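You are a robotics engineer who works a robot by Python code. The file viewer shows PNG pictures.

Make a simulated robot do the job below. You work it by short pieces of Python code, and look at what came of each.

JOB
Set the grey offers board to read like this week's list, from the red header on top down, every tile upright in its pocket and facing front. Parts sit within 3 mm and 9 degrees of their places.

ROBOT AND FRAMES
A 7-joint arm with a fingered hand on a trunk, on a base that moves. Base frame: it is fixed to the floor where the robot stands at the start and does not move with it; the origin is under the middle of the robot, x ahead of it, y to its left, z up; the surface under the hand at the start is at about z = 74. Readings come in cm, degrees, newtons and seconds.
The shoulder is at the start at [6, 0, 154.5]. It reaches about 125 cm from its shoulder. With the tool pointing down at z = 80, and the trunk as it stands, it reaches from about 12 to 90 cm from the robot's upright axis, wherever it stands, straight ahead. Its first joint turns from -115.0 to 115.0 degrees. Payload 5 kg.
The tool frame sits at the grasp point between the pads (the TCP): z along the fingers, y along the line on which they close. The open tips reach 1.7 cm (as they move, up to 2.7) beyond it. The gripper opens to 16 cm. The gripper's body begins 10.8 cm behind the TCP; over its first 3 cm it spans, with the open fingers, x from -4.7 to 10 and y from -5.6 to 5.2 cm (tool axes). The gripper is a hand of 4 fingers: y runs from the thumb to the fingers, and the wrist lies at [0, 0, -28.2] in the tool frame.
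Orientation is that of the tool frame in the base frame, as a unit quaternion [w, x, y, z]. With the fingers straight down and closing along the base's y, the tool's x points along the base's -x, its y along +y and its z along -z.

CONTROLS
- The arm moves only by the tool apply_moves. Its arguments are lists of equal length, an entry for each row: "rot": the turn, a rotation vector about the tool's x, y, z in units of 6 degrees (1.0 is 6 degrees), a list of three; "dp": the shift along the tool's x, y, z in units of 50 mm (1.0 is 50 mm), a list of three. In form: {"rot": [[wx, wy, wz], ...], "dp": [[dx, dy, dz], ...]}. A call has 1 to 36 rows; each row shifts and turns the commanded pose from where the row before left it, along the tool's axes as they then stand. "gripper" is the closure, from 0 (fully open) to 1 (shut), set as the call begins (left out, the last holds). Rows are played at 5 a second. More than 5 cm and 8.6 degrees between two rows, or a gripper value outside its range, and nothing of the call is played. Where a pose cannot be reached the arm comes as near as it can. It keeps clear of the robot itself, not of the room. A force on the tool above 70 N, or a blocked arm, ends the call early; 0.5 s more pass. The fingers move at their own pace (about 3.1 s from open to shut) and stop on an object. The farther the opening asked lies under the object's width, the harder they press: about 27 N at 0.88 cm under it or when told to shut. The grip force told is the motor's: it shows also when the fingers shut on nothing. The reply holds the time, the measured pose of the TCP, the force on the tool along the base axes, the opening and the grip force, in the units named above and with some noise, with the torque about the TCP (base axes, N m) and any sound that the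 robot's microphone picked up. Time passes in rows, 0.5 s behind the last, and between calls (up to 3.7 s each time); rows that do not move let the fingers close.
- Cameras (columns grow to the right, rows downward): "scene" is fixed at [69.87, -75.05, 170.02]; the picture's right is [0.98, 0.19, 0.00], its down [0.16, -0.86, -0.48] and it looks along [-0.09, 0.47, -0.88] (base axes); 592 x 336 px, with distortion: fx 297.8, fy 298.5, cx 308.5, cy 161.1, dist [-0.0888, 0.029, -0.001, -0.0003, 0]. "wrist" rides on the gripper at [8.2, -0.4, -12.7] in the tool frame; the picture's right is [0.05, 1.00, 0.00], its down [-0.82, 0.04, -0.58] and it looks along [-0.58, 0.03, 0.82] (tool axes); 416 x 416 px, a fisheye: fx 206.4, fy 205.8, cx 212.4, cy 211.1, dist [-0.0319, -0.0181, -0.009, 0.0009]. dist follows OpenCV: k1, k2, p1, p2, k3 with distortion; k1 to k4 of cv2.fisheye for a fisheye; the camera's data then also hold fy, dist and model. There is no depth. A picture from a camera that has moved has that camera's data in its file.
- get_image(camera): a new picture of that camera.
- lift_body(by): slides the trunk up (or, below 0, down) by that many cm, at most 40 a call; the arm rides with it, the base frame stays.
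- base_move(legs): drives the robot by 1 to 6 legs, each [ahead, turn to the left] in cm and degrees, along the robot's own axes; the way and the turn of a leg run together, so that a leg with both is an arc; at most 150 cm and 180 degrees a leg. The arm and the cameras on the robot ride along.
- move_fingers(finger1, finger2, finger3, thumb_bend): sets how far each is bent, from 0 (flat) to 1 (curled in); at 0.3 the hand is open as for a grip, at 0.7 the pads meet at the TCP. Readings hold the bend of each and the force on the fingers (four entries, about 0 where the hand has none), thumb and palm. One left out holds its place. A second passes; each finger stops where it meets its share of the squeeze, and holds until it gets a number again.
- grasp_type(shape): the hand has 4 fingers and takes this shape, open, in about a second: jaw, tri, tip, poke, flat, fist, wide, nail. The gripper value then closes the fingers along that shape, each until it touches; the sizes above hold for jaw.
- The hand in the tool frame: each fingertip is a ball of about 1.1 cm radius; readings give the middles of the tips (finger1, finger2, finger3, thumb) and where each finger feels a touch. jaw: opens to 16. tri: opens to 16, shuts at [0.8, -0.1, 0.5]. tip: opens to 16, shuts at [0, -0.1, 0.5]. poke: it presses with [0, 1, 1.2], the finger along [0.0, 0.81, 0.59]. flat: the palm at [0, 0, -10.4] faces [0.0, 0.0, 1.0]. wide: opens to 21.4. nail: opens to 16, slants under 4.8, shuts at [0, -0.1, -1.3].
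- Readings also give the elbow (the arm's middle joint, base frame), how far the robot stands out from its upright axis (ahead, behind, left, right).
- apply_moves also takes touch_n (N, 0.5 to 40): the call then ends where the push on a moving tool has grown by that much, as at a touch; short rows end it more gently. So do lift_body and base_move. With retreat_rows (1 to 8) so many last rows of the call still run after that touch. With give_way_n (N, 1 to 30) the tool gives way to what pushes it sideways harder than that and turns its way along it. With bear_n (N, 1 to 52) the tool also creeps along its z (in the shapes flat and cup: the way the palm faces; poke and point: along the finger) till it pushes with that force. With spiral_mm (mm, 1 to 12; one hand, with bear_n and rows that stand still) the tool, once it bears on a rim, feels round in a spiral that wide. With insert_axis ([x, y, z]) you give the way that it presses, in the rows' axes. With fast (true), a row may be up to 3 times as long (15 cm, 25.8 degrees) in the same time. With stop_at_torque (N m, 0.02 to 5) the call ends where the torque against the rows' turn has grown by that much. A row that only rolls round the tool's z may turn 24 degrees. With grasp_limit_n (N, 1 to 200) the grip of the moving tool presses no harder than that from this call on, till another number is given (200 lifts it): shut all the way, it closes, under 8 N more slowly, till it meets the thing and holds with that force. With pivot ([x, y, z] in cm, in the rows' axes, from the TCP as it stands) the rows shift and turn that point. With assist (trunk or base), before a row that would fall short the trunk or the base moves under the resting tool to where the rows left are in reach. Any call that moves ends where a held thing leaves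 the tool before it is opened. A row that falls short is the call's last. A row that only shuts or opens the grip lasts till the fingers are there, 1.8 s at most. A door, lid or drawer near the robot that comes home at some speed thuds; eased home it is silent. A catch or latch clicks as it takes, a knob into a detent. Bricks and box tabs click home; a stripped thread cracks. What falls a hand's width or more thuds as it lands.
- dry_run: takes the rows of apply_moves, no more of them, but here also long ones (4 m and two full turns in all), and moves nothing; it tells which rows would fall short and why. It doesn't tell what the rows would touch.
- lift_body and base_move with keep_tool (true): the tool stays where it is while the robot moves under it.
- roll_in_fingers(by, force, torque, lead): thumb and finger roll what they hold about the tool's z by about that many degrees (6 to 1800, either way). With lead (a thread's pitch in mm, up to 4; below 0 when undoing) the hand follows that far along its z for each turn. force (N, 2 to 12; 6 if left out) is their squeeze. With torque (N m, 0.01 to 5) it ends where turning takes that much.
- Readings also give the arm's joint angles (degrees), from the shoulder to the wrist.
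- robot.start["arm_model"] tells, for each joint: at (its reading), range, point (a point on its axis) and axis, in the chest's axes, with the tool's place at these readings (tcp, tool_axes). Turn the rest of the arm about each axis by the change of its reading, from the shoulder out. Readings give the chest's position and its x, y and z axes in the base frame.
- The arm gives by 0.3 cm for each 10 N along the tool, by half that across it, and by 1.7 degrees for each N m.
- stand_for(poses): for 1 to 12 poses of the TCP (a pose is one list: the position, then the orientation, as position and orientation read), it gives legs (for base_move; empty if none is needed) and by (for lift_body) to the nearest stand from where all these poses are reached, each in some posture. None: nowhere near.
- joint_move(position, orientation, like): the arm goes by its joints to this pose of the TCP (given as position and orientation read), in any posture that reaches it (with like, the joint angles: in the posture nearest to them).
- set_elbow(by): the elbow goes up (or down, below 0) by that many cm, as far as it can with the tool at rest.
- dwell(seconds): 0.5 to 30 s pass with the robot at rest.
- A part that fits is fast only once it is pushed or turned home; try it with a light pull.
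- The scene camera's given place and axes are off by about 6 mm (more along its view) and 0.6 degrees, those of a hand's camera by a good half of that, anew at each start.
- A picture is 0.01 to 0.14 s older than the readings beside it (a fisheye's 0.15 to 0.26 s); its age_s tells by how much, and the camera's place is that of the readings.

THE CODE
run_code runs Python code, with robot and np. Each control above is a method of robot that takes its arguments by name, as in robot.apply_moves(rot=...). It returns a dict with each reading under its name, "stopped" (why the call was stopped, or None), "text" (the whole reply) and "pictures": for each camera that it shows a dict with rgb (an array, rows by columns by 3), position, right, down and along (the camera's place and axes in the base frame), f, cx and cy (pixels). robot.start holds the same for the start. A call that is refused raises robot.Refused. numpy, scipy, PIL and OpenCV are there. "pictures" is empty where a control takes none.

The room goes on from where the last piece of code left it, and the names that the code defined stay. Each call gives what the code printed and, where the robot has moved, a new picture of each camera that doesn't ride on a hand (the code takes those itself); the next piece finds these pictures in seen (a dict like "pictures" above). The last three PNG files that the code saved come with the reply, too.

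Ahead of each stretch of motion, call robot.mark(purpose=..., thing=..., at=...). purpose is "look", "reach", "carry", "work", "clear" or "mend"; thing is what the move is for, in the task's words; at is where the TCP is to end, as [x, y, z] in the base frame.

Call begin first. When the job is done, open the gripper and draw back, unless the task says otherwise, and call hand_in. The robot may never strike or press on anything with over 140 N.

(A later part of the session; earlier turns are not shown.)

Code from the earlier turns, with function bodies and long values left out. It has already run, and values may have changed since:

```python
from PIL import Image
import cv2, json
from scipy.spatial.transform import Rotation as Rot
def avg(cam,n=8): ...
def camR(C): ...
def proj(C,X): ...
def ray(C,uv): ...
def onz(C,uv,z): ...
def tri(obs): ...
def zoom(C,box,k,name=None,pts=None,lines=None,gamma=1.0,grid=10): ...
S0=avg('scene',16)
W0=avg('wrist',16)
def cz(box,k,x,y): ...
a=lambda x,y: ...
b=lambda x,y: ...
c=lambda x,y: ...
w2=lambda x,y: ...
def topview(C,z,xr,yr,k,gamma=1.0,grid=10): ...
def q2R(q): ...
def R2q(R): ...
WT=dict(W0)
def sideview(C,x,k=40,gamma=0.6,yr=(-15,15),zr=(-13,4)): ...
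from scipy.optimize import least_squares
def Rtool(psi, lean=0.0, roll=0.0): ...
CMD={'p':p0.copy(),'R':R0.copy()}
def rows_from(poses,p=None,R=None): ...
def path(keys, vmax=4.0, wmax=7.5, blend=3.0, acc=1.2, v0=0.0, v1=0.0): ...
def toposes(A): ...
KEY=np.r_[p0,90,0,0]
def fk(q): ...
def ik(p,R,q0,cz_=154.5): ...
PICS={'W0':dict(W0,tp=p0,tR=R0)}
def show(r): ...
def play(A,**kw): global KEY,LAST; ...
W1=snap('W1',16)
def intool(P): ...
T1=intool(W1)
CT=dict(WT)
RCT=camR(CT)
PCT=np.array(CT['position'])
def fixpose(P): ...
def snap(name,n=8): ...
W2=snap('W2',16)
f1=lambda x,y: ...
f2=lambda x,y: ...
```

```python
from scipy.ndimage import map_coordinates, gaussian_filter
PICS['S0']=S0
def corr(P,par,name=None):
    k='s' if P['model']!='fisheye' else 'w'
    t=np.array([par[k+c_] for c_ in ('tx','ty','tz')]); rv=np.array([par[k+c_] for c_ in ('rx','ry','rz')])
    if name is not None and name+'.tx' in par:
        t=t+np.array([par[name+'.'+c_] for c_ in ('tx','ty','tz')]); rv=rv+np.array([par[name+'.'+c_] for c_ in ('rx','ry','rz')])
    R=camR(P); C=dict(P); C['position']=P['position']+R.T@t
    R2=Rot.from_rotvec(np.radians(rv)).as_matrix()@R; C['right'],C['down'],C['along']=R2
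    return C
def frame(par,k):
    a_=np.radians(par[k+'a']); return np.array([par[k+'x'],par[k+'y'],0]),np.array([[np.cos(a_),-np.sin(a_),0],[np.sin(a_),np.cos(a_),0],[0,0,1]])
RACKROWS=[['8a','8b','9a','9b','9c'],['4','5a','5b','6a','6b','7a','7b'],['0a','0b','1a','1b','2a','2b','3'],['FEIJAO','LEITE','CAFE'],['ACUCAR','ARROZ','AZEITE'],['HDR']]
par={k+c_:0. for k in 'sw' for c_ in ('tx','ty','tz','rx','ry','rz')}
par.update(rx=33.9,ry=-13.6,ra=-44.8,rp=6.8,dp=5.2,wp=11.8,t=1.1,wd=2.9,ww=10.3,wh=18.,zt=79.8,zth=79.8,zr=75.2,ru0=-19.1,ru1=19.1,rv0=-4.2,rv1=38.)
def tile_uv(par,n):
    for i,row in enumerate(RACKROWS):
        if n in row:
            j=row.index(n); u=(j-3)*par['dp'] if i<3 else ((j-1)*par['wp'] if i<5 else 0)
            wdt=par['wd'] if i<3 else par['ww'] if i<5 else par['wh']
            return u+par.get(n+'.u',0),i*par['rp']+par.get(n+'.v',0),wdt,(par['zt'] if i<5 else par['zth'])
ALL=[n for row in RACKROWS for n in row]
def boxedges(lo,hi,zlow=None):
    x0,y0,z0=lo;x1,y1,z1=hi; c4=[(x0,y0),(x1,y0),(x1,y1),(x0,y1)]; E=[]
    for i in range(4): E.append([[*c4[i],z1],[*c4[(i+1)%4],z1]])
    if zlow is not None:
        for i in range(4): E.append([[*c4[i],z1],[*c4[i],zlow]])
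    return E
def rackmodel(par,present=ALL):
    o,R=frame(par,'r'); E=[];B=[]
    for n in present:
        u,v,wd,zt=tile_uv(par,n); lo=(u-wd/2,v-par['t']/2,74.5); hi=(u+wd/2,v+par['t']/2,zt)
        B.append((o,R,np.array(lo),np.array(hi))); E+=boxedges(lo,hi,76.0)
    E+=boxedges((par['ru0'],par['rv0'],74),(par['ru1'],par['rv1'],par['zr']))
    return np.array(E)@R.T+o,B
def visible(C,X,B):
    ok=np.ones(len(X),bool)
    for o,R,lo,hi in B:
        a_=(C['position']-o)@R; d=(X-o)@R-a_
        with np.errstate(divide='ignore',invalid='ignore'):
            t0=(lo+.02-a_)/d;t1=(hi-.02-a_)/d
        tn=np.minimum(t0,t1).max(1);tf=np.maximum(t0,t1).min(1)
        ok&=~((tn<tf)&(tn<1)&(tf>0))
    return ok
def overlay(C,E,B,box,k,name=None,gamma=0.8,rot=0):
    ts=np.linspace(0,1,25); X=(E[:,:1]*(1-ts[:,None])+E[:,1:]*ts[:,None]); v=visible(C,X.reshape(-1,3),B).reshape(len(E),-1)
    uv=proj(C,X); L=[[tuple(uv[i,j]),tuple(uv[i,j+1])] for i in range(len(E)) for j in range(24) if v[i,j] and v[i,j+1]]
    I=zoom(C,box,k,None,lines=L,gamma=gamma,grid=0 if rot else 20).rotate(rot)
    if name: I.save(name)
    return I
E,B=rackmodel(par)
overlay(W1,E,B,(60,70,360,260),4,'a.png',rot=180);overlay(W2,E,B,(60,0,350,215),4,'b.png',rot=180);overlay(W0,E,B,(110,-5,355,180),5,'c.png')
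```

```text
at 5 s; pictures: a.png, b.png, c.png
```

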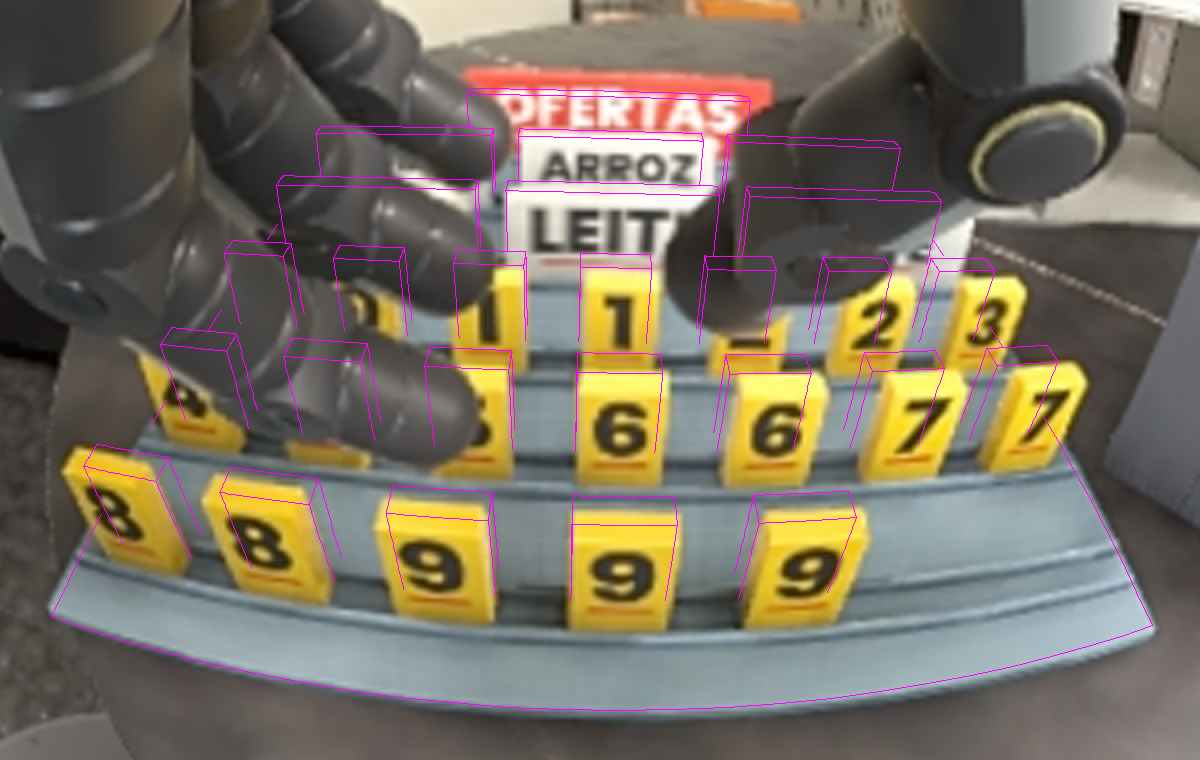

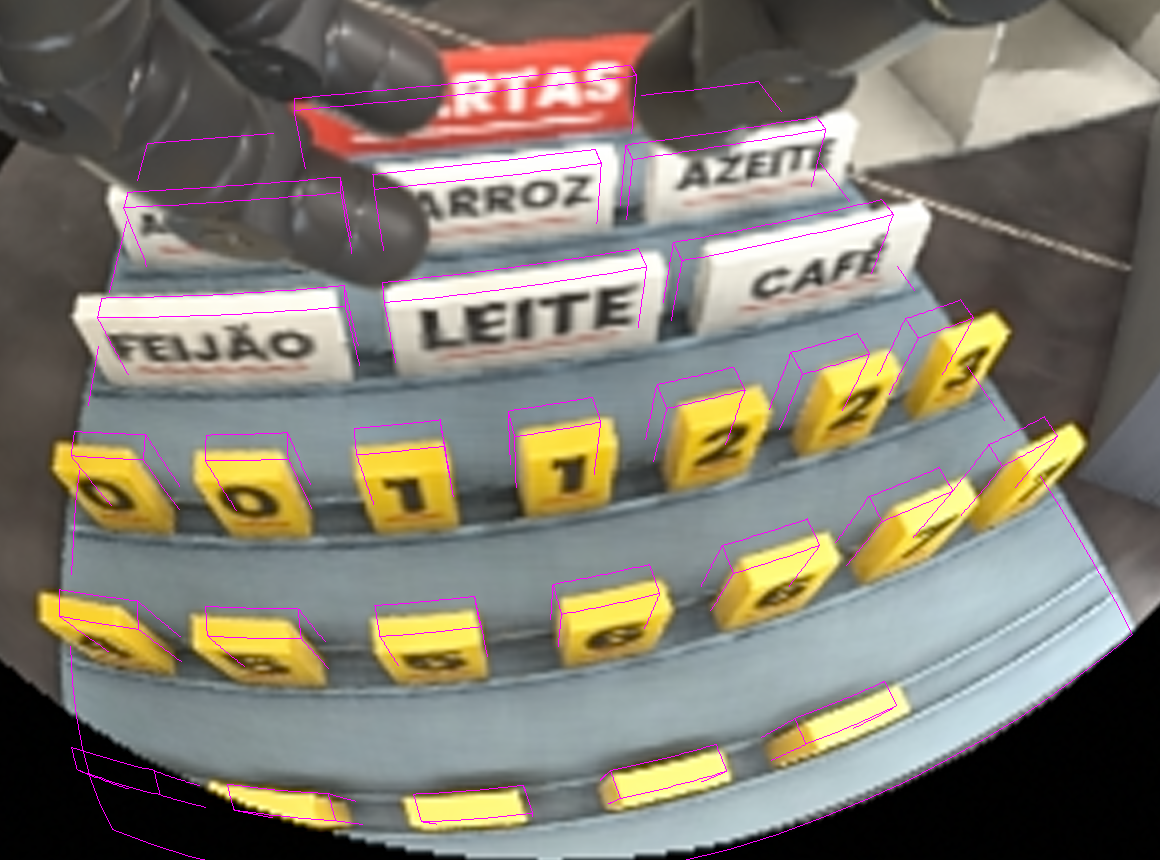

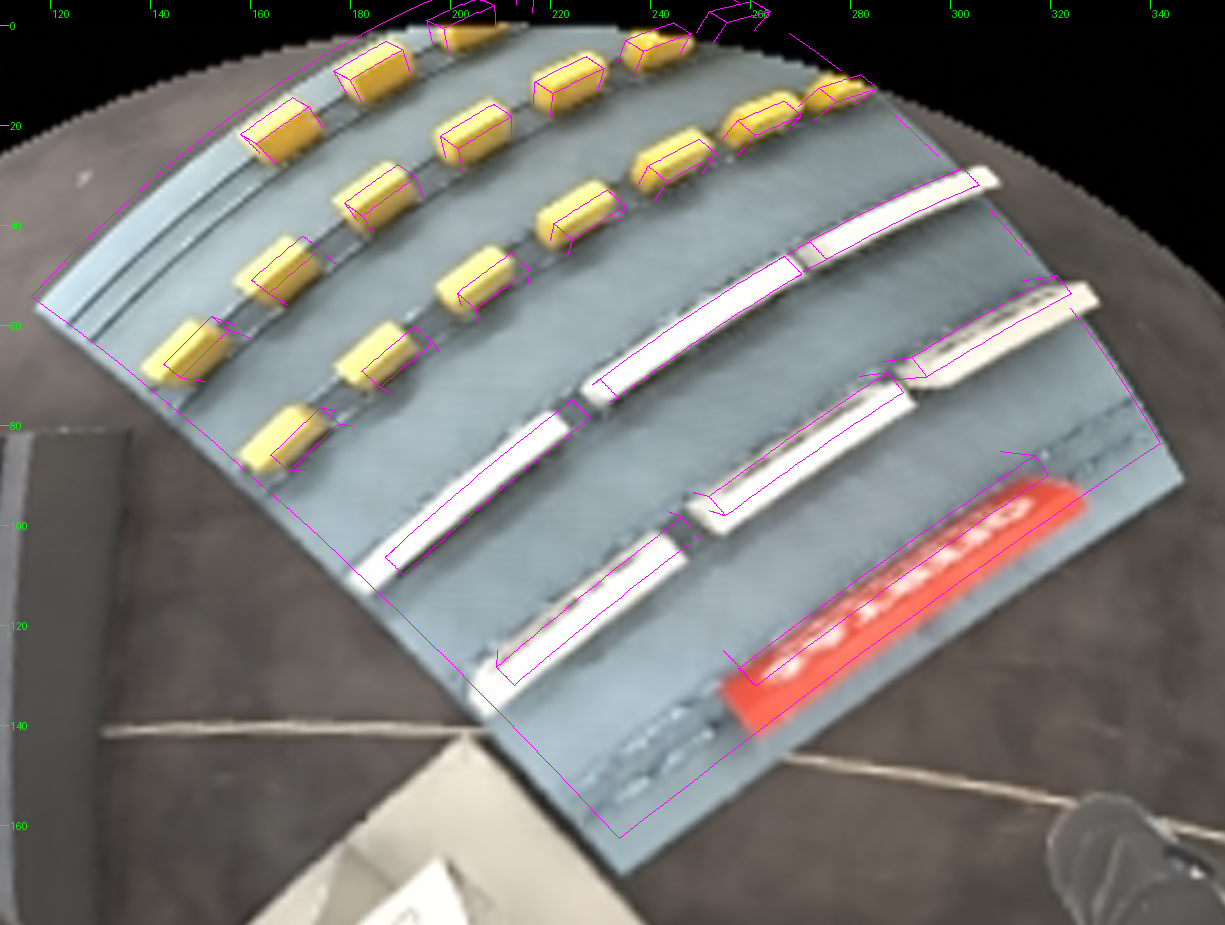

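```python
f3=lambda x,y:np.array([350-x/4.5,215-y/4.5])
def tcorner(par,n,su,sv):
    o,R=frame(par,'r')
    if n=='rack': return o+R@np.array([par['ru1'] if su>0 else par['ru0'],par['rv1'] if sv>0 else par['rv0'],par['zr']])
    u,v,wd,zt=tile_uv(par,n); return o+R@np.array([u+su*wd/2,v+sv*par['t']/2,zt])
PT=[('W1','8a',-1,1,f1(85,505)),('W1','8a',-1,-1,f1(70,530)),('W1','9a',-1,1,f1(432,562)),('W1','9a',1,1,f1(546,567)),('W1','9b',-1,-1,f1(642,603)),('W1','9b',1,-1,f1(765,606)),('W1','9b',-1,1,f1(645,575)),('W1','9b',1,1,f1(767,578)),
('W1','9c',1,1,f1(973,570)),('W1','9c',1,-1,f1(978,597)),('W1','7b',1,1,f1(1213,407)),('W1','3',1,1,f1(1147,311)),('W1','HDR',-1,1,f1(523,76)),('W1','HDR',1,1,f1(868,92)),('W1','ARROZ',-1,1,f1(587,148)),('W1','ARROZ',1,1,f1(805,158)),
('W1','rack',-1,-1,f1(55,684)),('W1','rack',1,-1,f1(1300,706)),
('W2','FEIJAO',-1,1,f3(88,330)),('W2','FEIJAO',1,1,f3(379,324)),('W2','LEITE',1,1,f3(741,282)),('W2','CAFE',1,1,f3(1036,225)),('W2','AZEITE',1,1,f3(958,124)),('W2','ARROZ',1,1,f3(692,160)),('W2','0a',-1,1,f3(65,498)),('W2','3',1,1,f3(1120,350)),('W2','4',-1,1,f3(48,667)),('W2','7b',1,1,f3(1208,476)),('W2','9b',1,1,f3(813,845)),('W2','9b',1,-1,f3(822,877)),
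('W0','HDR',-1,1,c(1198,552)),('W0','HDR',1,1,c(832,812)),('W0','AZEITE',1,1,c(533,788)),('W0','ACUCAR',-1,1,c(1210,331)),('W0','CAFE',1,1,c(406,656)),('W0','FEIJAO',-1,1,c(1100,201)),('W0','3',1,-1,c(262,500)),('W0','7b',1,-1,c(156,402)),('W0','9c',1,-1,c(262,150)),
('W0','rack',-1,1,c(1303,527)),('W0','rack',1,-1,c(38,340)),('W0','rack',1,1,c(686,964)),
('S0','rack',-1,1,a(823,62)),('S0','rack',1,-1,a(441,1090)),('S0','rack',-1,-1,a(28,441)),('S0','HDR',-1,1,a(865,119)),('S0','HDR',1,1,a(1123,397)),('S0','CAFE',1,1,a(938,709)),('S0','FEIJAO',-1,1,a(491,156)),('S0','8a',-1,1,a(100,346)),('S0','3',1,1,a(775,777))]
PRI={}
for c_ in 'xyz': PRI['wt'+c_]=(0,.22);PRI['wr'+c_]=(0,.22);PRI['st'+c_]=(0,.4);PRI['sr'+c_]=(0,.4)
def solve(par,free,resf,pri=PRI,loss='soft_l1',fs=1.0,cov=False):
    def f(x):
        p=dict(par);p.update(zip(free,x))
        return np.r_[resf(p),[(p[k]-pri[k][0])/pri[k][1] for k in free if k in pri]]
    s=least_squares(f,[par[k] for k in free],loss=loss,f_scale=fs,max_nfev=25)
    p=dict(par);p.update(zip(free,map(float,s.x)))
    if cov: return p,dict(zip(free,np.sqrt(np.diag(np.linalg.pinv(s.jac.T@s.jac)))))
    return p
def ptres(p): 
    Cs={n:corr(PICS[n],p,n) for n in set(q[0] for q in PT)}
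    return np.concatenate([(proj(Cs[n],tcorner(p,t_,su,sv))-uv)/0.5 for n,t_,su,sv,uv in PT])
par=solve(par,list(par),ptres)
print({k:round(v,2) for k,v in par.items()}); print(ptres(par).reshape(-1,2).T*.5)
```

```text
{'stx': 0.3, 'sty': -0.01, 'stz': 0.27, 'srx': 0.62, 'sry': -0.07, 'srz': 0.24, 'wtx': -0.0, 'wty': 0.18, 'wtz': 0.43, 'wrx': 0.35, 'wry': 0.33, 'wrz': -0.15, 'rx': 34.12, 'ry': -13.62, 'ra': -46.16, 'rp': 6.99, 'dp': 5.53, 'wp': 12.99, 't': 0.92, 'wd': 2.99, 'ww': 11.25, 'wh': 19.9, 'zt': 79.67, 'zth': 81.43, 'zr': 74.28, 'ru0': -20.17, 'ru1': 20.02, 'rv0': -3.21, 'rv1': 40.7}
[[ 0.1  -0.35  0.56  0.36 -0.43 -0.42 -0.1   0.47 -0.2  -0.74  0.78  1.91 -0.44 -0.41 -0.08 -0.73 -0.15 -0.03 -0.06  0.02  0.03  0.7   0.22  0.23 -0.45  2.21
   0.74  0.85 -0.14 -0.25 -0.84 -2.09 -0.64 -0.02  0.14  1.73  2.54  0.29 -1.03  0.22 -0.33 -0.23  0.17  0.42 -0.08 -1.93 -2.56  0.37  0.39 -1.07  1.59]
 [ 0.22  1.31  0.15 -0.97 -0.25 -0.13 -0.41 -0.31 -0.73 -0.42  0.99  2.    0.46  1.36 -0.26  0.29  0.29 -0.88 -0.37  0.26  0.2   0.29 -1.59 -1.77  3.47  2.2
   1.51  0.87 -1.61 -0.07 -2.98 -3.34 -0.44 -0.83  0.84  0.32  2.93  1.7  -0.89  0.18 -0.15 -0.12  0.57 -0.33 -0.73  0.17  0.24 -0.1  -0.16  0.38 -0.05]]
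at 5 s; pictures: none, as the robot has not moved
```

```python
def tile_uv(par,n):
    for i,row in enumerate(RACKROWS):
        if n in row:
            j=row.index(n); u=(j-3)*par['dp'] if i<3 else ((j-1)*par['wp'] if i<5 else 0)
            wdt=par['wd'] if i<3 else par['ww'] if i<5 else par['wh']
            return u+par.get(n+'.u',0),i*par['rp']+par.get(n+'.v',0),wdt,(par['zt'] if i<3 else par['ztw'] if i<5 else par['zth'])
par['ztw']=80.5
par=solve(par,list(par),ptres)
print({k:round(v,2) for k,v in par.items()}); print(ptres(par).reshape(-1,2).T*.5)
def handmask(P,thr=105):
    im=gaussian_filter(P['rgb'],(1,1,0)); m=(im.max(2)<thr).astype(np.uint8)
    return m
MASK={}
def polymask(polys,shape=(416,416),circle=True):
    m=np.zeros(shape,np.uint8)
    for p in polys: cv2.fillPoly(m,[np.round(np.array(p)).astype(np.int32)],1)
    if circle:
        yy,xx=np.mgrid[:shape[0],:shape[1]]; m[np.hypot(xx-208,yy-208)>203]=1
    return m
JAW3=[np.array([(228,690),(245,630),(380,590),(410,565),(480,548),(530,523),(585,550),(587,600),(540,650),(500,700),(410,765),(470,985),(228,985)])/3,
      np.array([(712,460),(755,420),(860,440),(910,455),(1050,535),(1095,590),(1160,830),(1248,900),(1248,1000),(810,1000),(820,840),(755,750),(688,690),(705,640),(700,580),(730,535),(770,535),(720,500)])/3,
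      [(0,305),(416,305),(416,416),(0,416)]]
MASK['W1']=MASK['W2']=polymask(JAW3)
MASK['W0']=polymask([np.array([(195,720),(225,570),(290,520),(355,530),(370,720),(470,990),(195,990)])/3,np.array([(950,490),(1000,452),(1160,600),(1200,900),(840,990),(900,650)])/3,[(0,305),(416,305),(416,416),(0,416)]])
MASK['S0']=polymask([[(284,139),(390,168),(365,252),(260,218)],[(318,0),(340,0),(334,74),(319,74)],[(343,100),(398,15),(520,120),(431,199)]],(336,592),False)
def measure_edges(name,C,E,B,rng=1.6,step=2.5,minG=8,margin=1.5):
    uvE=proj(C,E); ln=np.linalg.norm(uvE[:,0]-uvE[:,1],axis=1); idx=[];ts=[]
    for i,l in enumerate(ln):
        if l<2*margin+.2 or l>900: continue
        n=int(min(max(1,(l-2*margin)/step),14)); tt=(margin+(np.arange(n)+.5)/n*(l-2*margin))/l
        idx+=[i]*n; ts+=list(tt)
    idx=np.array(idx);ts=np.array(ts); X=E[idx,0]*(1-ts[:,None])+E[idx,1]*ts[:,None]; D=E[idx,1]-E[idx,0]; D/=np.linalg.norm(D,axis=1,keepdims=True)
    uv=proj(C,X); tg=proj(C,X+.01*D)-uv; tg/=np.linalg.norm(tg,axis=1,keepdims=True); nr=np.stack([-tg[:,1],tg[:,0]],1)
    H,Wd=C['rgb'].shape[:2]; ok=visible(C,X,B)&(uv[:,0]>3)&(uv[:,1]>3)&(uv[:,0]<Wd-4)&(uv[:,1]<H-4)&((X-C['position'])@C['along']>0)
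    ok[ok]&=MASK[name][np.round(uv[ok,1]).astype(int),np.round(uv[ok,0]).astype(int)]==0
    idx,ts,uv,nr,tg=idx[ok],ts[ok],uv[ok],nr[ok],tg[ok]
    ss=np.arange(-rng-.5,rng+.51,.1); pr=0
    lin=C['rgb']
    for o in (-.7,0,.7):
        Q=uv[:,None]+nr[:,None]*ss[None,:,None]+o*tg[:,None]
        pr=pr+np.stack([map_coordinates(lin[...,ch],[Q[...,1],Q[...,0]],order=3) for ch in range(3)],-1)/3
    g=np.linalg.norm(pr[:,10:]-pr[:,:-10],axis=2); sm=ss[5:-5]; j=(g*np.exp(-(sm/(2*rng))**2)).argmax(1)
    for it in range(5):
        ii=np.arange(len(j)); j=np.where(g[ii,np.minimum(j+1,len(sm)-1)]>g[ii,j],np.minimum(j+1,len(sm)-1),np.where(g[ii,np.maximum(j-1,0)]>g[ii,j],np.maximum(j-1,0),j))
    gm=g[np.arange(len(j)),j]; ok=(j>0)&(j<len(sm)-1)&(gm>minG)
    return dict(idx=idx[ok],t=ts[ok],q=(uv+nr*sm[j][:,None])[ok],n=nr[ok],w=np.minimum(gm[ok]/60,1)**.5)
def edgefit(par,free,models,pri=PRI,iters=3,rng=1.6,sig=.35,extra=None,verbose=True):
    # models: {picture name: function(par)->(E,B)}
    for it in range(iters):
        M={n:measure_edges(n,corr(PICS[n],par,n),*mf(par),rng=rng) for n,mf in models.items()}
        def res(p,split=False):
            out=[];cache={}
            for n,mf in models.items():
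                if mf not in cache: cache[mf]=mf(p)[0]
                E=cache[mf];m=M[n];X=E[m['idx'],0]*(1-m['t'][:,None])+E[m['idx'],1]*m['t'][:,None]
                out.append(((proj(corr(PICS[n],p,n),X)-m['q'])*m['n']).sum(1)*m['w']/sig)
            if split: return out
            if extra: out.append(extra(p))
            return np.concatenate(out)
        par,sd=solve(par,free,res,pri,loss='cauchy',fs=1.2,cov=True)
    if verbose: print({n:(len(o),round(float(np.median(abs(o))*sig*1.48),2)) for n,o in zip(models,res(par,True))})
    return par,sd
par['t']=1.0
import time;t0=time.time()
par,sd=edgefit(par,list(par),{n:rackmodel for n in ('W0','W1','W2','S0')})
print(time.time()-t0,{k:(round(v,2),round(float(sd[k]),2)) for k,v in par.items()})
E,B=rackmodel(par)
overlay(corr(W1,par),E,B,(60,70,360,260),4,'a.png',rot=180);overlay(corr(W2,par),E,B,(60,0,350,215),4,'b.png',rot=180);overlay(corr(W0,par),E,B,(110,-5,355,180),5,'c.png')
```

```text
{'stx': 0.27, 'sty': 0.01, 'stz': 0.32, 'srx': 0.65, 'sry': -0.09, 'srz': 0.23, 'wtx': -0.03, 'wty': 0.08, 'wtz': 0.47, 'wrx': 0.44, 'wry': 0.38, 'wrz': -0.16, 'rx': 34.19, 'ry': -13.62, 'ra': -46.19, 'rp': 6.96, 'dp': 5.53, 'wp': 12.96, 't': 0.94, 'wd': 3.0, 'ww': 11.21, 'wh': 19.85, 'zt': 79.55, 'zth': 81.45, 'zr': 74.22, 'ru0': -20.14, 'ru1': 20.01, 'rv0': -3.25, 'rv1': 40.62, 'ztw': 79.7}
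[[ 0.04 -0.37  0.53  0.31 -0.42 -0.42 -0.09  0.47 -0.15 -0.72  0.77  1.83 -0.41 -0.41 -0.11 -0.68 -0.13 -0.07 -0.05  0.05 -0.01  0.64  0.16  0.19 -0.36  2.12
   0.8   0.87 -0.08 -0.23 -0.89 -2.22 -0.68 -0.03  0.15  1.75  2.44  0.3  -0.92  0.27 -0.3  -0.21  0.19  0.46 -0.02 -2.09 -2.79  0.23  0.36 -0.92  1.64]
 [ 0.18  1.21  0.13 -0.99 -0.35 -0.22 -0.43 -0.32 -0.74 -0.5   0.73  1.6   0.44  1.34 -0.18  0.38  0.25 -0.86 -0.24  0.39  0.32  0.4  -1.58 -1.75  3.16  1.92
   1.47  0.82 -1.35  0.09 -3.25 -3.61 -0.68 -1.01  0.67  0.19  3.01  1.89 -0.72  0.18 -0.14 -0.19  0.59 -0.34 -0.72  0.17  0.21 -0.25 -0.21  0.37  0.15]]
{'W0': (271, 0.39), 'W1': (413, 0.59), 'W2': (367, 0.42), 'S0': (243, 0.69)}
2.901331663131714 {'stx': (0.56, 0.49), 'sty': (-0.07, 0.31), 'stz': (2.17, 0.27), 'srx': (0.79, 0.16), 'sry': (0.18, 0.24), 'srz': (-0.14, 0.15), 'wtx': (-0.15, 0.21), 'wty': (-0.21, 0.12), 'wtz': (1.19, 0.13), 'wrx': (-0.08, 0.1), 'wry': (0.82, 0.1), 'wrz': (-0.07, 0.08), 'rx': (34.47, 0.09), 'ry': (-13.77, 0.2), 'ra': (-46.37, 0.11), 'rp': (6.77, 0.01), 'dp': (5.46, 0.01), 'wp': (12.67, 0.04), 't': (0.86, 0.01), 'wd': (3.08, 0.02), 'ww': (10.8, 0.04), 'wh': (19.64, 0.16), 'zt': (79.21, 0.18), 'zth': (80.8, 0.18), 'zr': (74.17, 0.2), 'ru0': (-19.73, 0.06), 'ru1': (19.69, 0.04), 'rv0': (-3.48, 0.03), 'rv1': (39.7, 0.07), 'ztw': (79.55, 0.17)}
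at 5 s; pictures: a.png, b.png, c.png
```

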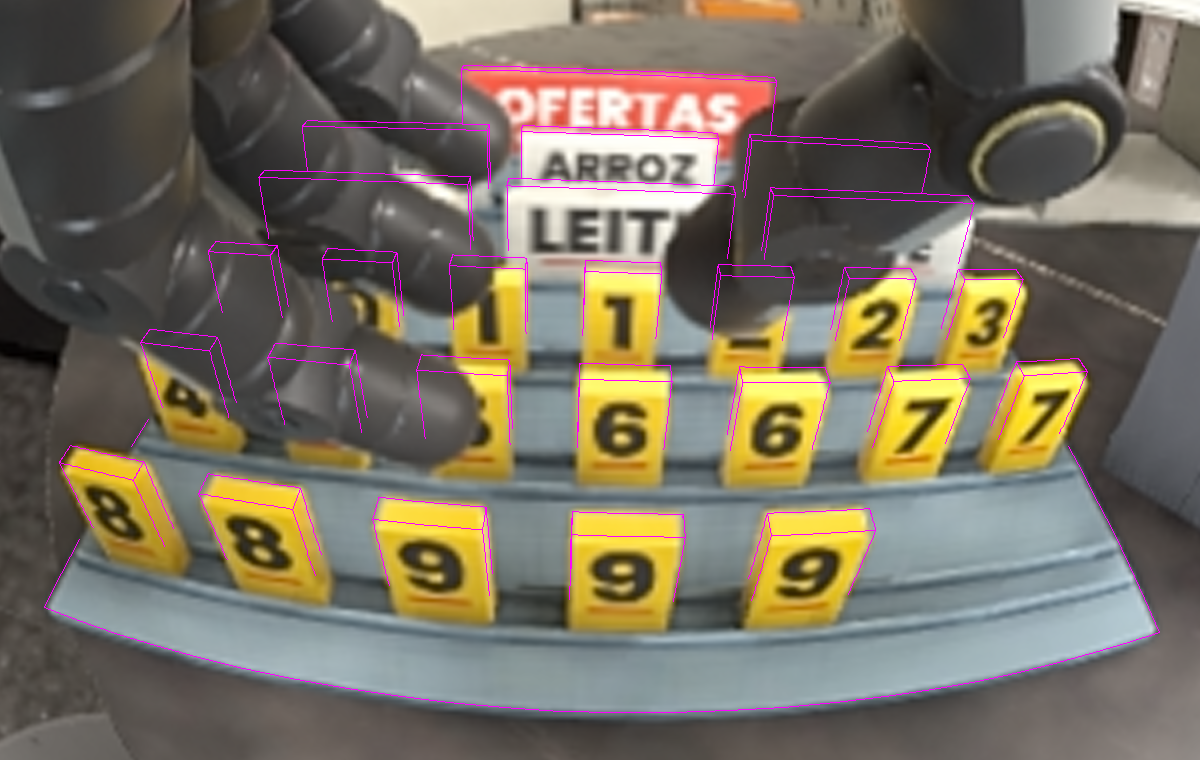

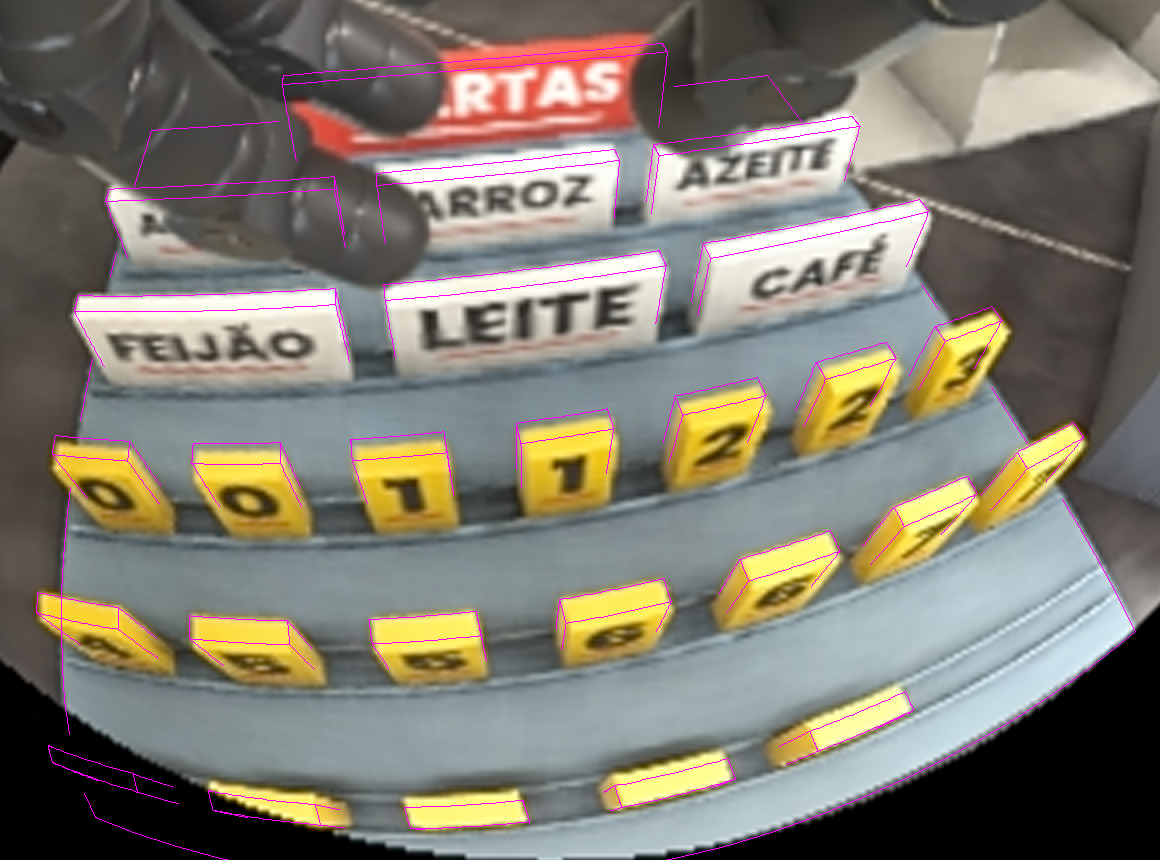

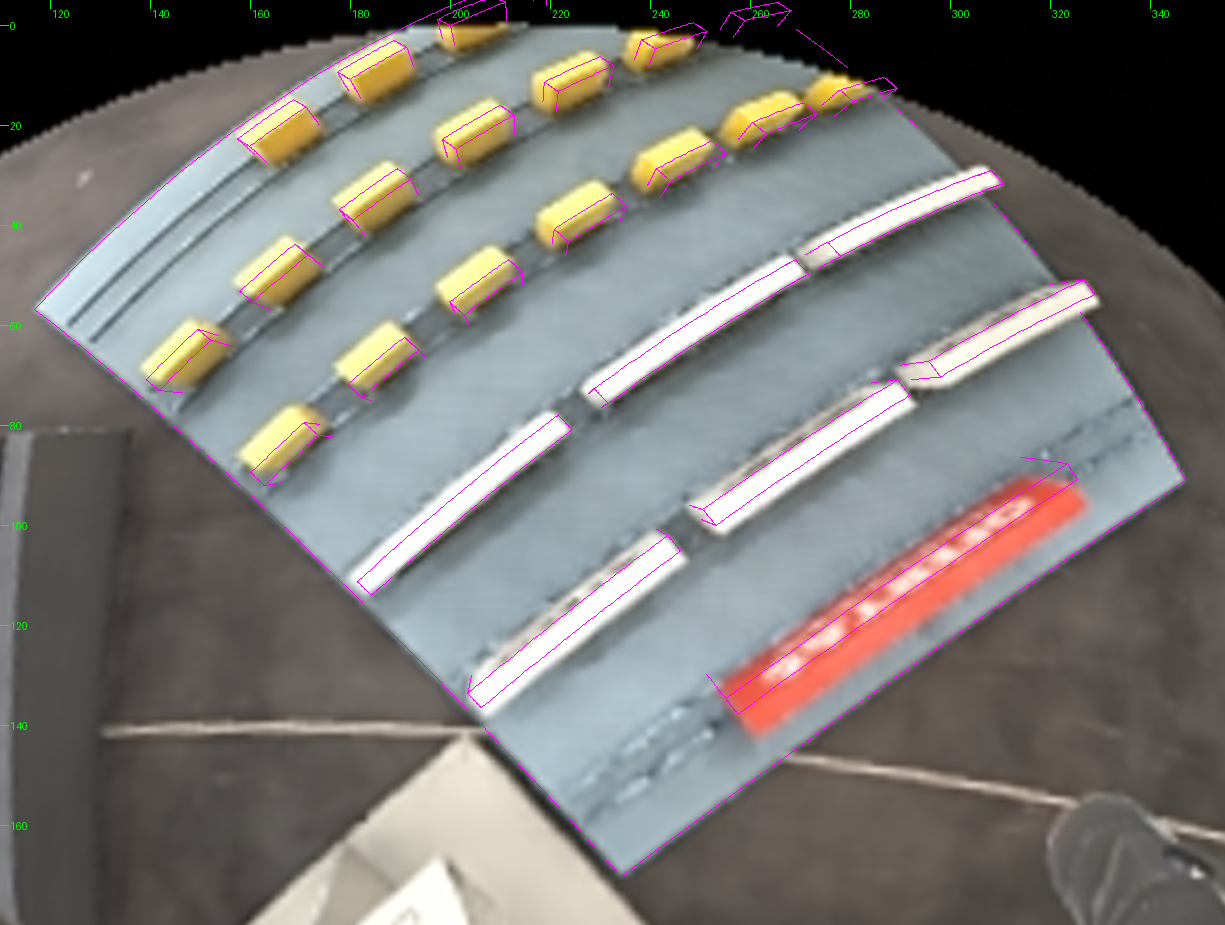

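```python
def tile_uv(par,n):
    for i,row in enumerate(RACKROWS):
        if n in row:
            j=row.index(n); u=(j-3)*par['dp'] if i<3 else ((j-1)*par['wp'] if i<5 else 0)
            wdt=par['wd'] if i<3 else par['ww'] if i<5 else par['wh']
            return u+par.get(n+'.u',0),(par[f'v{i}'] if i else 0)+par.get(n+'.v',0),wdt,(par['zt'] if i<3 else par['ztw'] if i<5 else par['zth'])
for i in range(1,6): par[f'v{i}']=i*6.8
par.pop('rp')
par=solve(par,list(par),ptres)
print({k:round(v,2) for k,v in par.items()}); print(ptres(par).reshape(-1,2).T*.5)
par,sd=edgefit(par,list(par),{n:rackmodel for n in ('W0','W1','W2','S0')})
print({k:(round(v,2),round(float(sd[k]),2)) for k,v in par.items()})
E,B=rackmodel(par)
overlay(corr(S0,par),E,B,(215,45,365,175),8,'a.png');overlay(corr(W2,par),E,B,(60,0,350,215),4,'b.png',rot=180);overlay(corr(W0,par),E,B,(110,-5,355,180),5,'c.png')
```

```text
{'stx': 0.25, 'sty': 0.15, 'stz': -0.02, 'srx': 0.54, 'sry': -0.01, 'srz': 0.15, 'wtx': -0.21, 'wty': 0.63, 'wtz': 0.09, 'wrx': 0.08, 'wry': 0.23, 'wrz': -0.1, 'rx': 34.16, 'ry': -13.82, 'ra': -45.99, 'dp': 5.52, 'wp': 12.97, 't': 1.0, 'wd': 3.01, 'ww': 11.24, 'wh': 20.24, 'zt': 80.14, 'zth': 81.18, 'zr': 74.82, 'ru0': -20.14, 'ru1': 20.0, 'rv0': -3.31, 'rv1': 40.63, 'ztw': 80.18, 'v1': 6.61, 'v2': 13.15, 'v3': 20.7, 'v4': 28.04, 'v5': 35.96}
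[[-0.31 -0.53  0.39  0.1  -0.33 -0.45 -0.02  0.48  0.06 -0.61  0.25  0.53 -0.4   0.08 -0.06 -0.52 -0.14  0.02  0.01 -0.02 -0.15  0.48  0.83  0.62 -0.02  0.32
   0.4   0.36  0.15 -0.14  0.23 -0.43  0.04  0.01 -0.32  0.8   0.04 -0.65 -0.94 -0.01 -0.4  -0.09  0.06  0.62 -0.24 -0.01 -0.03  0.22 -0.05 -0.89  0.14]
 [ 0.54  1.21  0.67 -0.42 -0.2  -0.06  0.17  0.29 -0.14 -0.33  0.1   0.2  -0.35  0.59  0.66  1.24  0.26 -0.72 -0.82 -0.11 -0.02  0.23 -0.54 -0.65 -0.42 -0.47
  -0.16 -0.17 -0.64  0.4   0.2  -0.09  0.07 -0.32  0.21 -0.22  0.56  0.86 -0.64  0.1  -0.09  0.02  0.32 -0.42 -0.6  -0.01  0.24 -0.31 -0.1   0.39  0.63]]
{'W0': (406, 0.16), 'W1': (511, 0.34), 'W2': (655, 0.29), 'S0': (287, 0.29)}
{'stx': (0.55, 0.33), 'sty': (0.29, 0.27), 'stz': (-0.42, 0.21), 'srx': (0.51, 0.14), 'sry': (0.13, 0.17), 'srz': (0.02, 0.11), 'wtx': (-0.35, 0.18), 'wty': (1.02, 0.09), 'wtz': (-0.09, 0.1), 'wrx': (-0.15, 0.08), 'wry': (0.61, 0.09), 'wrz': (-0.04, 0.05), 'rx': (34.27, 0.07), 'ry': (-14.08, 0.16), 'ra': (-46.26, 0.09), 'dp': (5.51, 0.01), 'wp': (13.0, 0.02), 't': (1.28, 0.01), 'wd': (3.03, 0.01), 'ww': (11.03, 0.03), 'wh': (20.04, 0.08), 'zt': (80.41, 0.14), 'zth': (81.59, 0.14), 'zr': (75.38, 0.15), 'ru0': (-20.05, 0.05), 'ru1': (19.99, 0.04), 'rv0': (-3.48, 0.03), 'rv1': (40.37, 0.05), 'ztw': (80.52, 0.14), 'v1': (6.52, 0.01), 'v2': (13.03, 0.02), 'v3': (20.5, 0.03), 'v4': (27.92, 0.04), 'v5': (35.82, 0.06)}
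at 5 s; pictures: a.png, b.png, c.png
```

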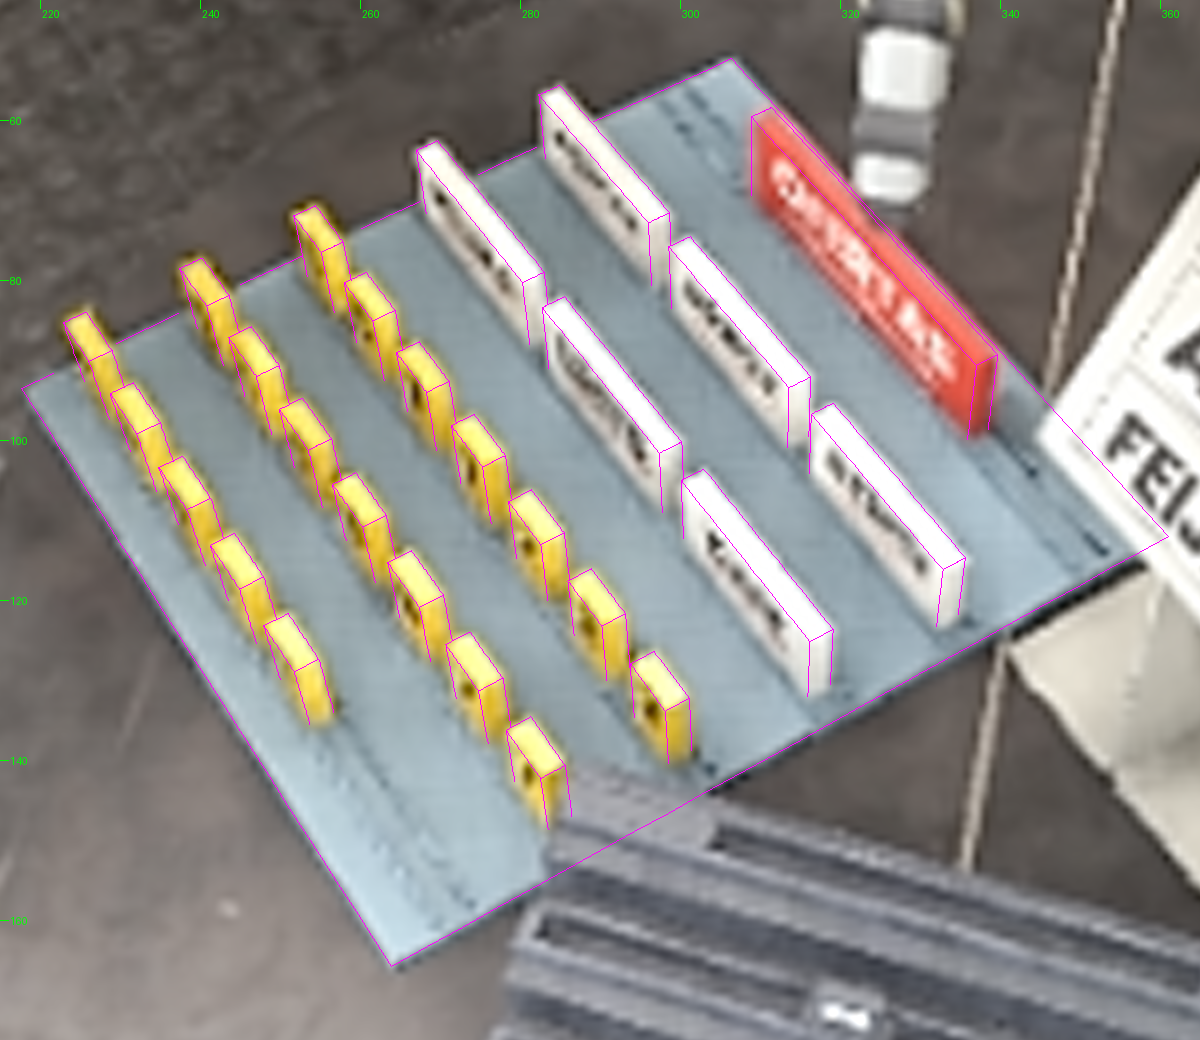

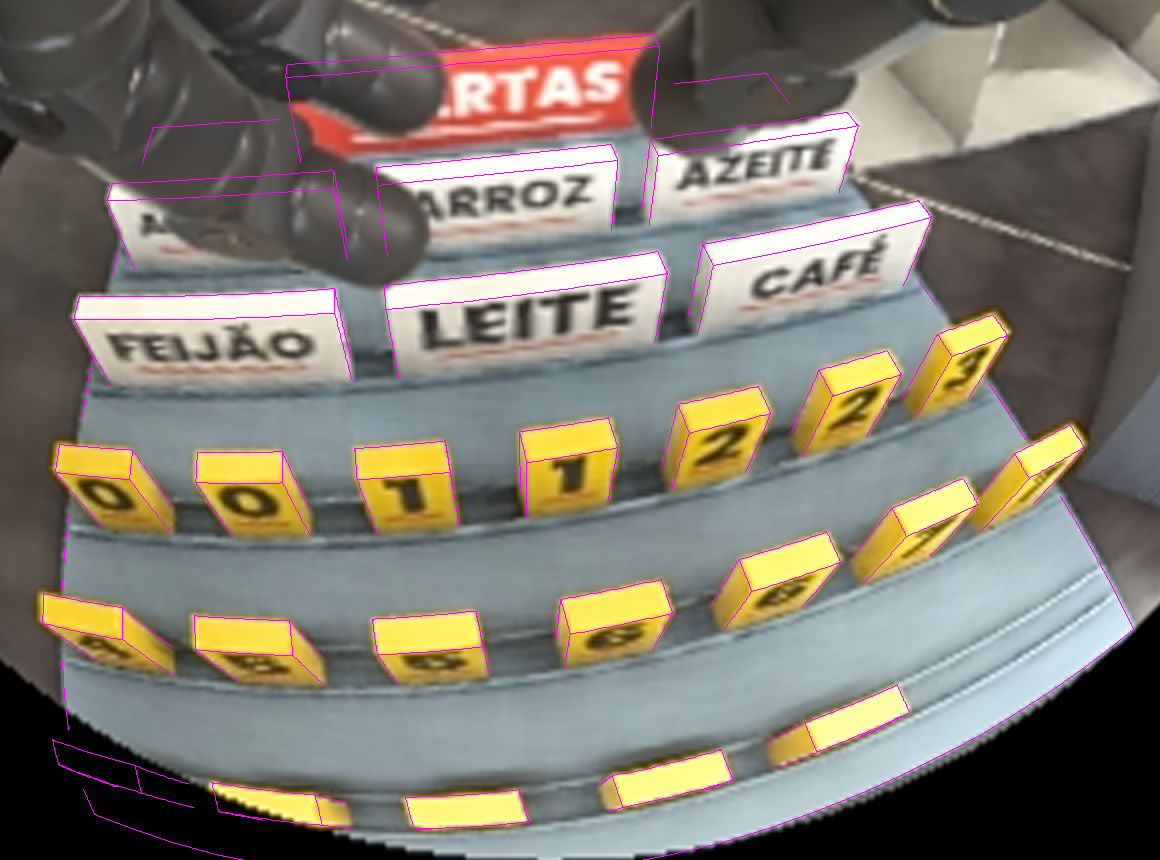

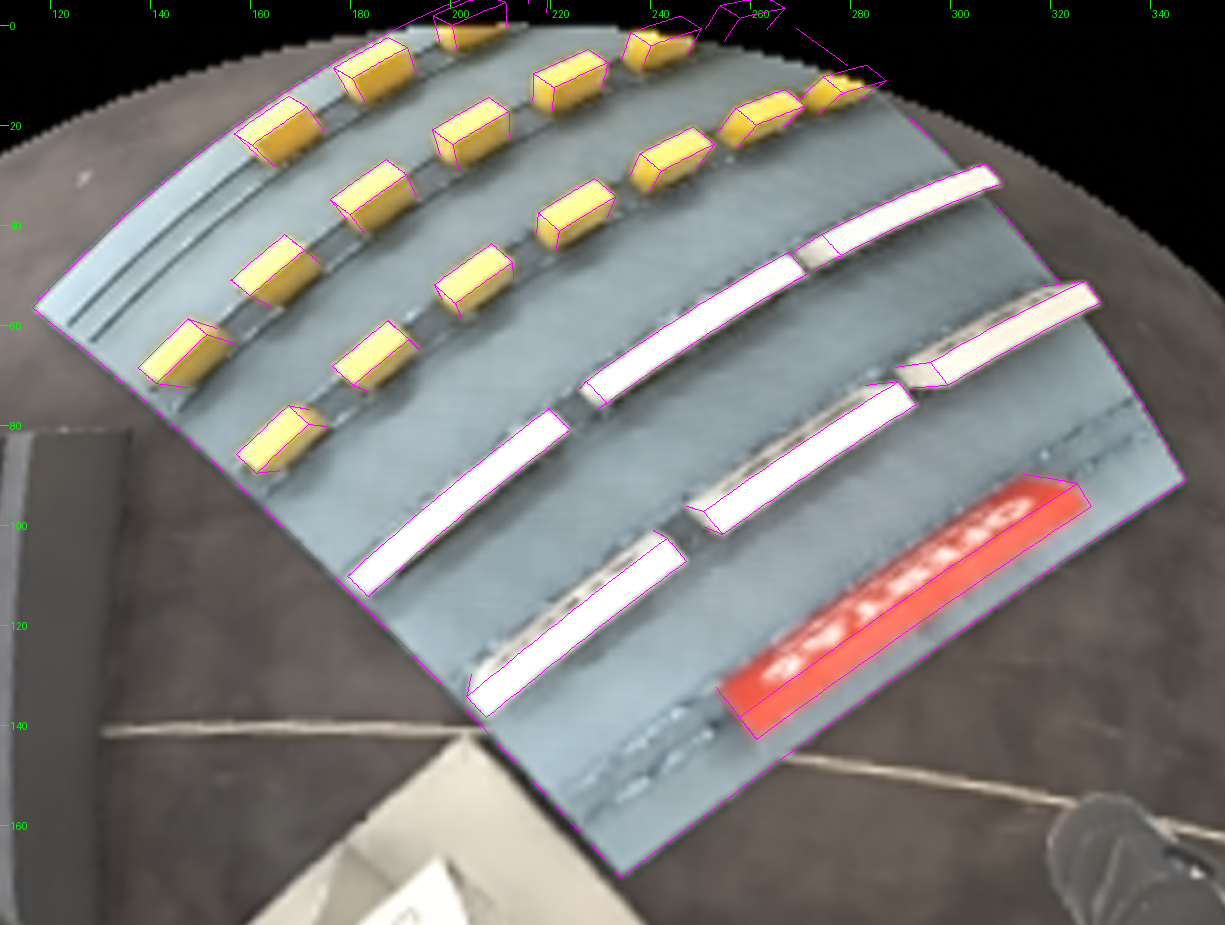

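```python
def ballring(C,X,r,n=40):
    d=X-C['position'];L=np.linalg.norm(d);d=d/L;e1=np.cross(d,[0.3,0.1,1]);e1/=np.linalg.norm(e1);e2=np.cross(d,e1)
    a_=np.arcsin(r/L);ph=np.linspace(0,2*np.pi,n)
    return proj(C,C['position']+L*(np.cos(a_)*d+np.sin(a_)*(np.outer(np.cos(ph),e1)+np.outer(np.sin(ph),e2))))
tips3=np.array([[3,2.63,.63],[0,2.63,.63],[-3,2.63,.63],[0,-2.86,.4]]); tips0=np.array([[3,9.02,.65],[0,9.02,.65],[-3,9.02,.65],[0,-9.22,.4]])
T1=intool(W1);T0=dict(WT)
zoom(T1,(130,130,300,260),7,'a.png',lines=[[tuple(p) for p in ballring(T1,X,1.1)] for X in tips3],gamma=.6)
zoom(T0,(60,130,380,260),4,'b.png',lines=[[tuple(p) for p in ballring(T0,X,1.1)] for X in tips0],gamma=.6)
```

```text
at 5 s; pictures: a.png, b.png
```

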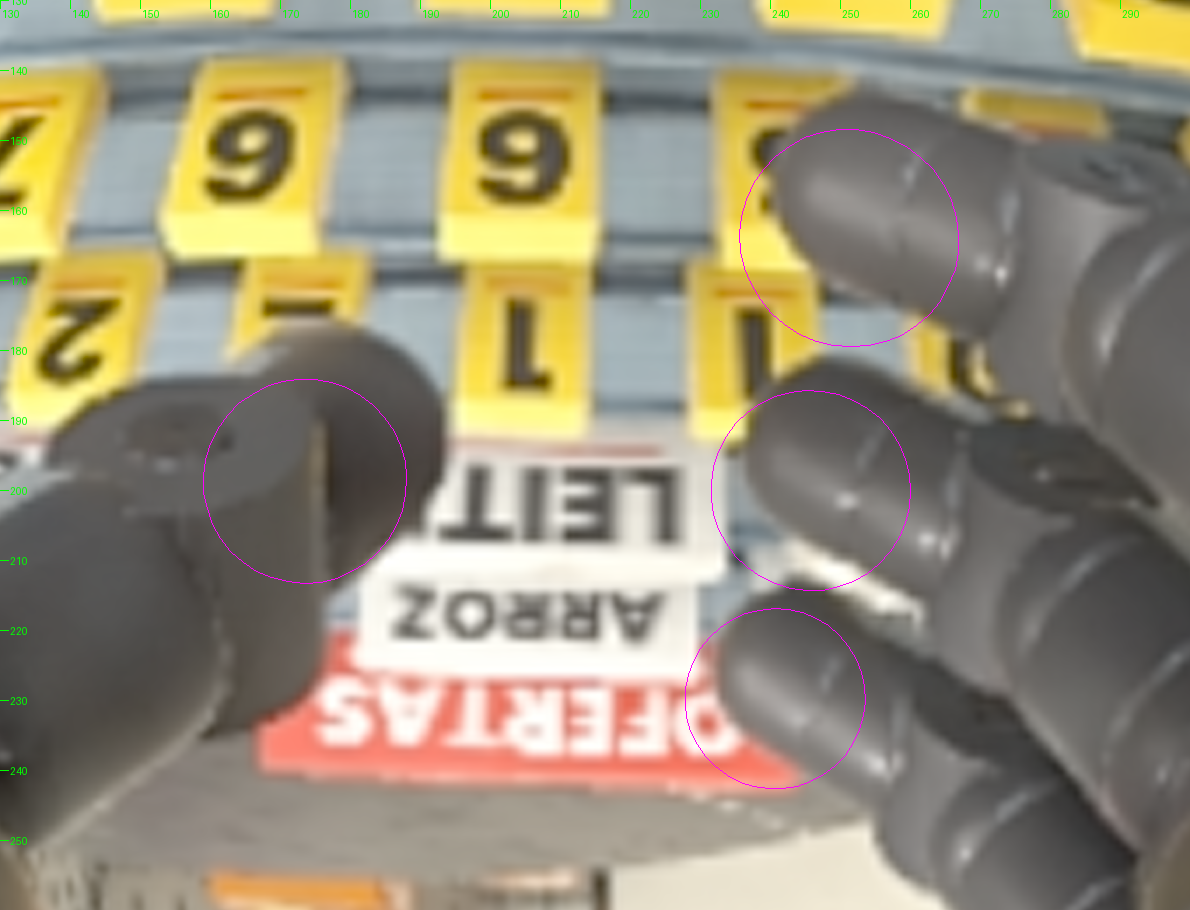

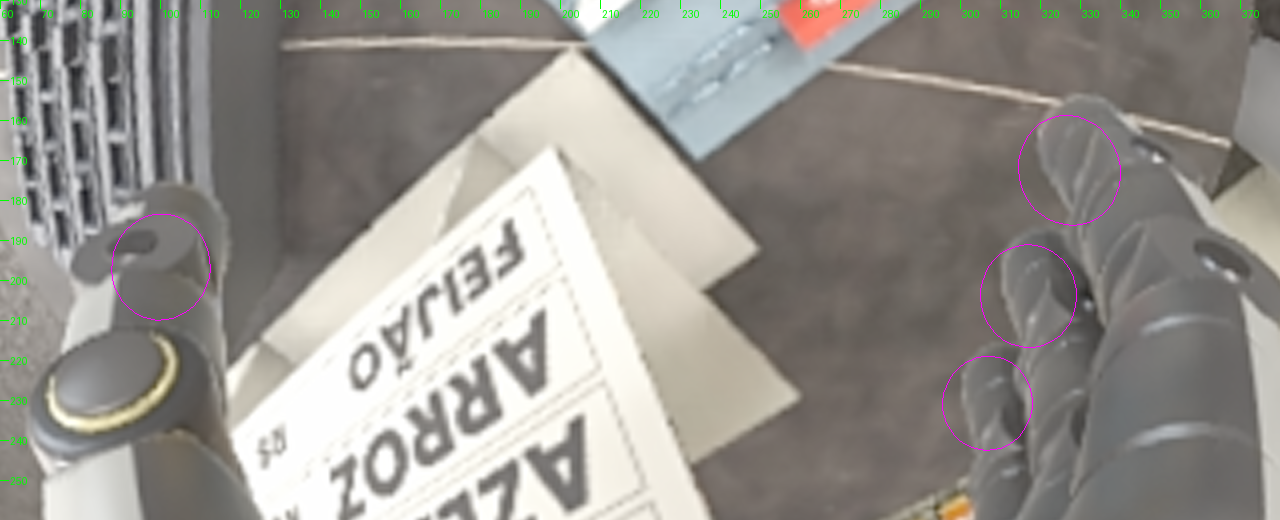

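```python
def virt(C,target,fov,size=(1100,900),up=(0,0,1),gamma=.6):
    d=np.array(target,float)-C['position'];d/=np.linalg.norm(d);r_=np.cross(d,up);r_/=np.linalg.norm(r_);dn=np.cross(d,r_)
    f=size[0]/2/np.tan(np.radians(fov/2))
    V=dict(position=C['position'],right=r_,down=dn,along=d,f=f,fy=f,cx=size[0]/2,cy=size[1]/2,dist=np.zeros(5),model='radial')
    xx,yy=np.meshgrid(np.arange(size[0])-size[0]/2,np.arange(size[1])-size[1]/2)
    uv=proj(C,C['position']+xx[...,None]*r_+yy[...,None]*dn+f*d).astype(np.float32)
    V['rgb']=255*np.clip(cv2.remap(C['rgb'].astype(np.float32),uv[...,0],uv[...,1],cv2.INTER_CUBIC)/255,0,1)**gamma
    return V
def vsave(V,name): Image.fromarray(V['rgb'].astype(np.uint8)).save(name)
V1=virt(corr(W1,par),(58,-32,81),40); vsave(V1,'a.png')
V2=virt(corr(W2,par),(60,-32,82),45); vsave(V2,'b.png')
V0=virt(corr(W0,par),(64,-35,82),50,size=(1300,800)); vsave(V0,'c.png')
```

```text
at 5 s; pictures: a.png, b.png, c.png
```

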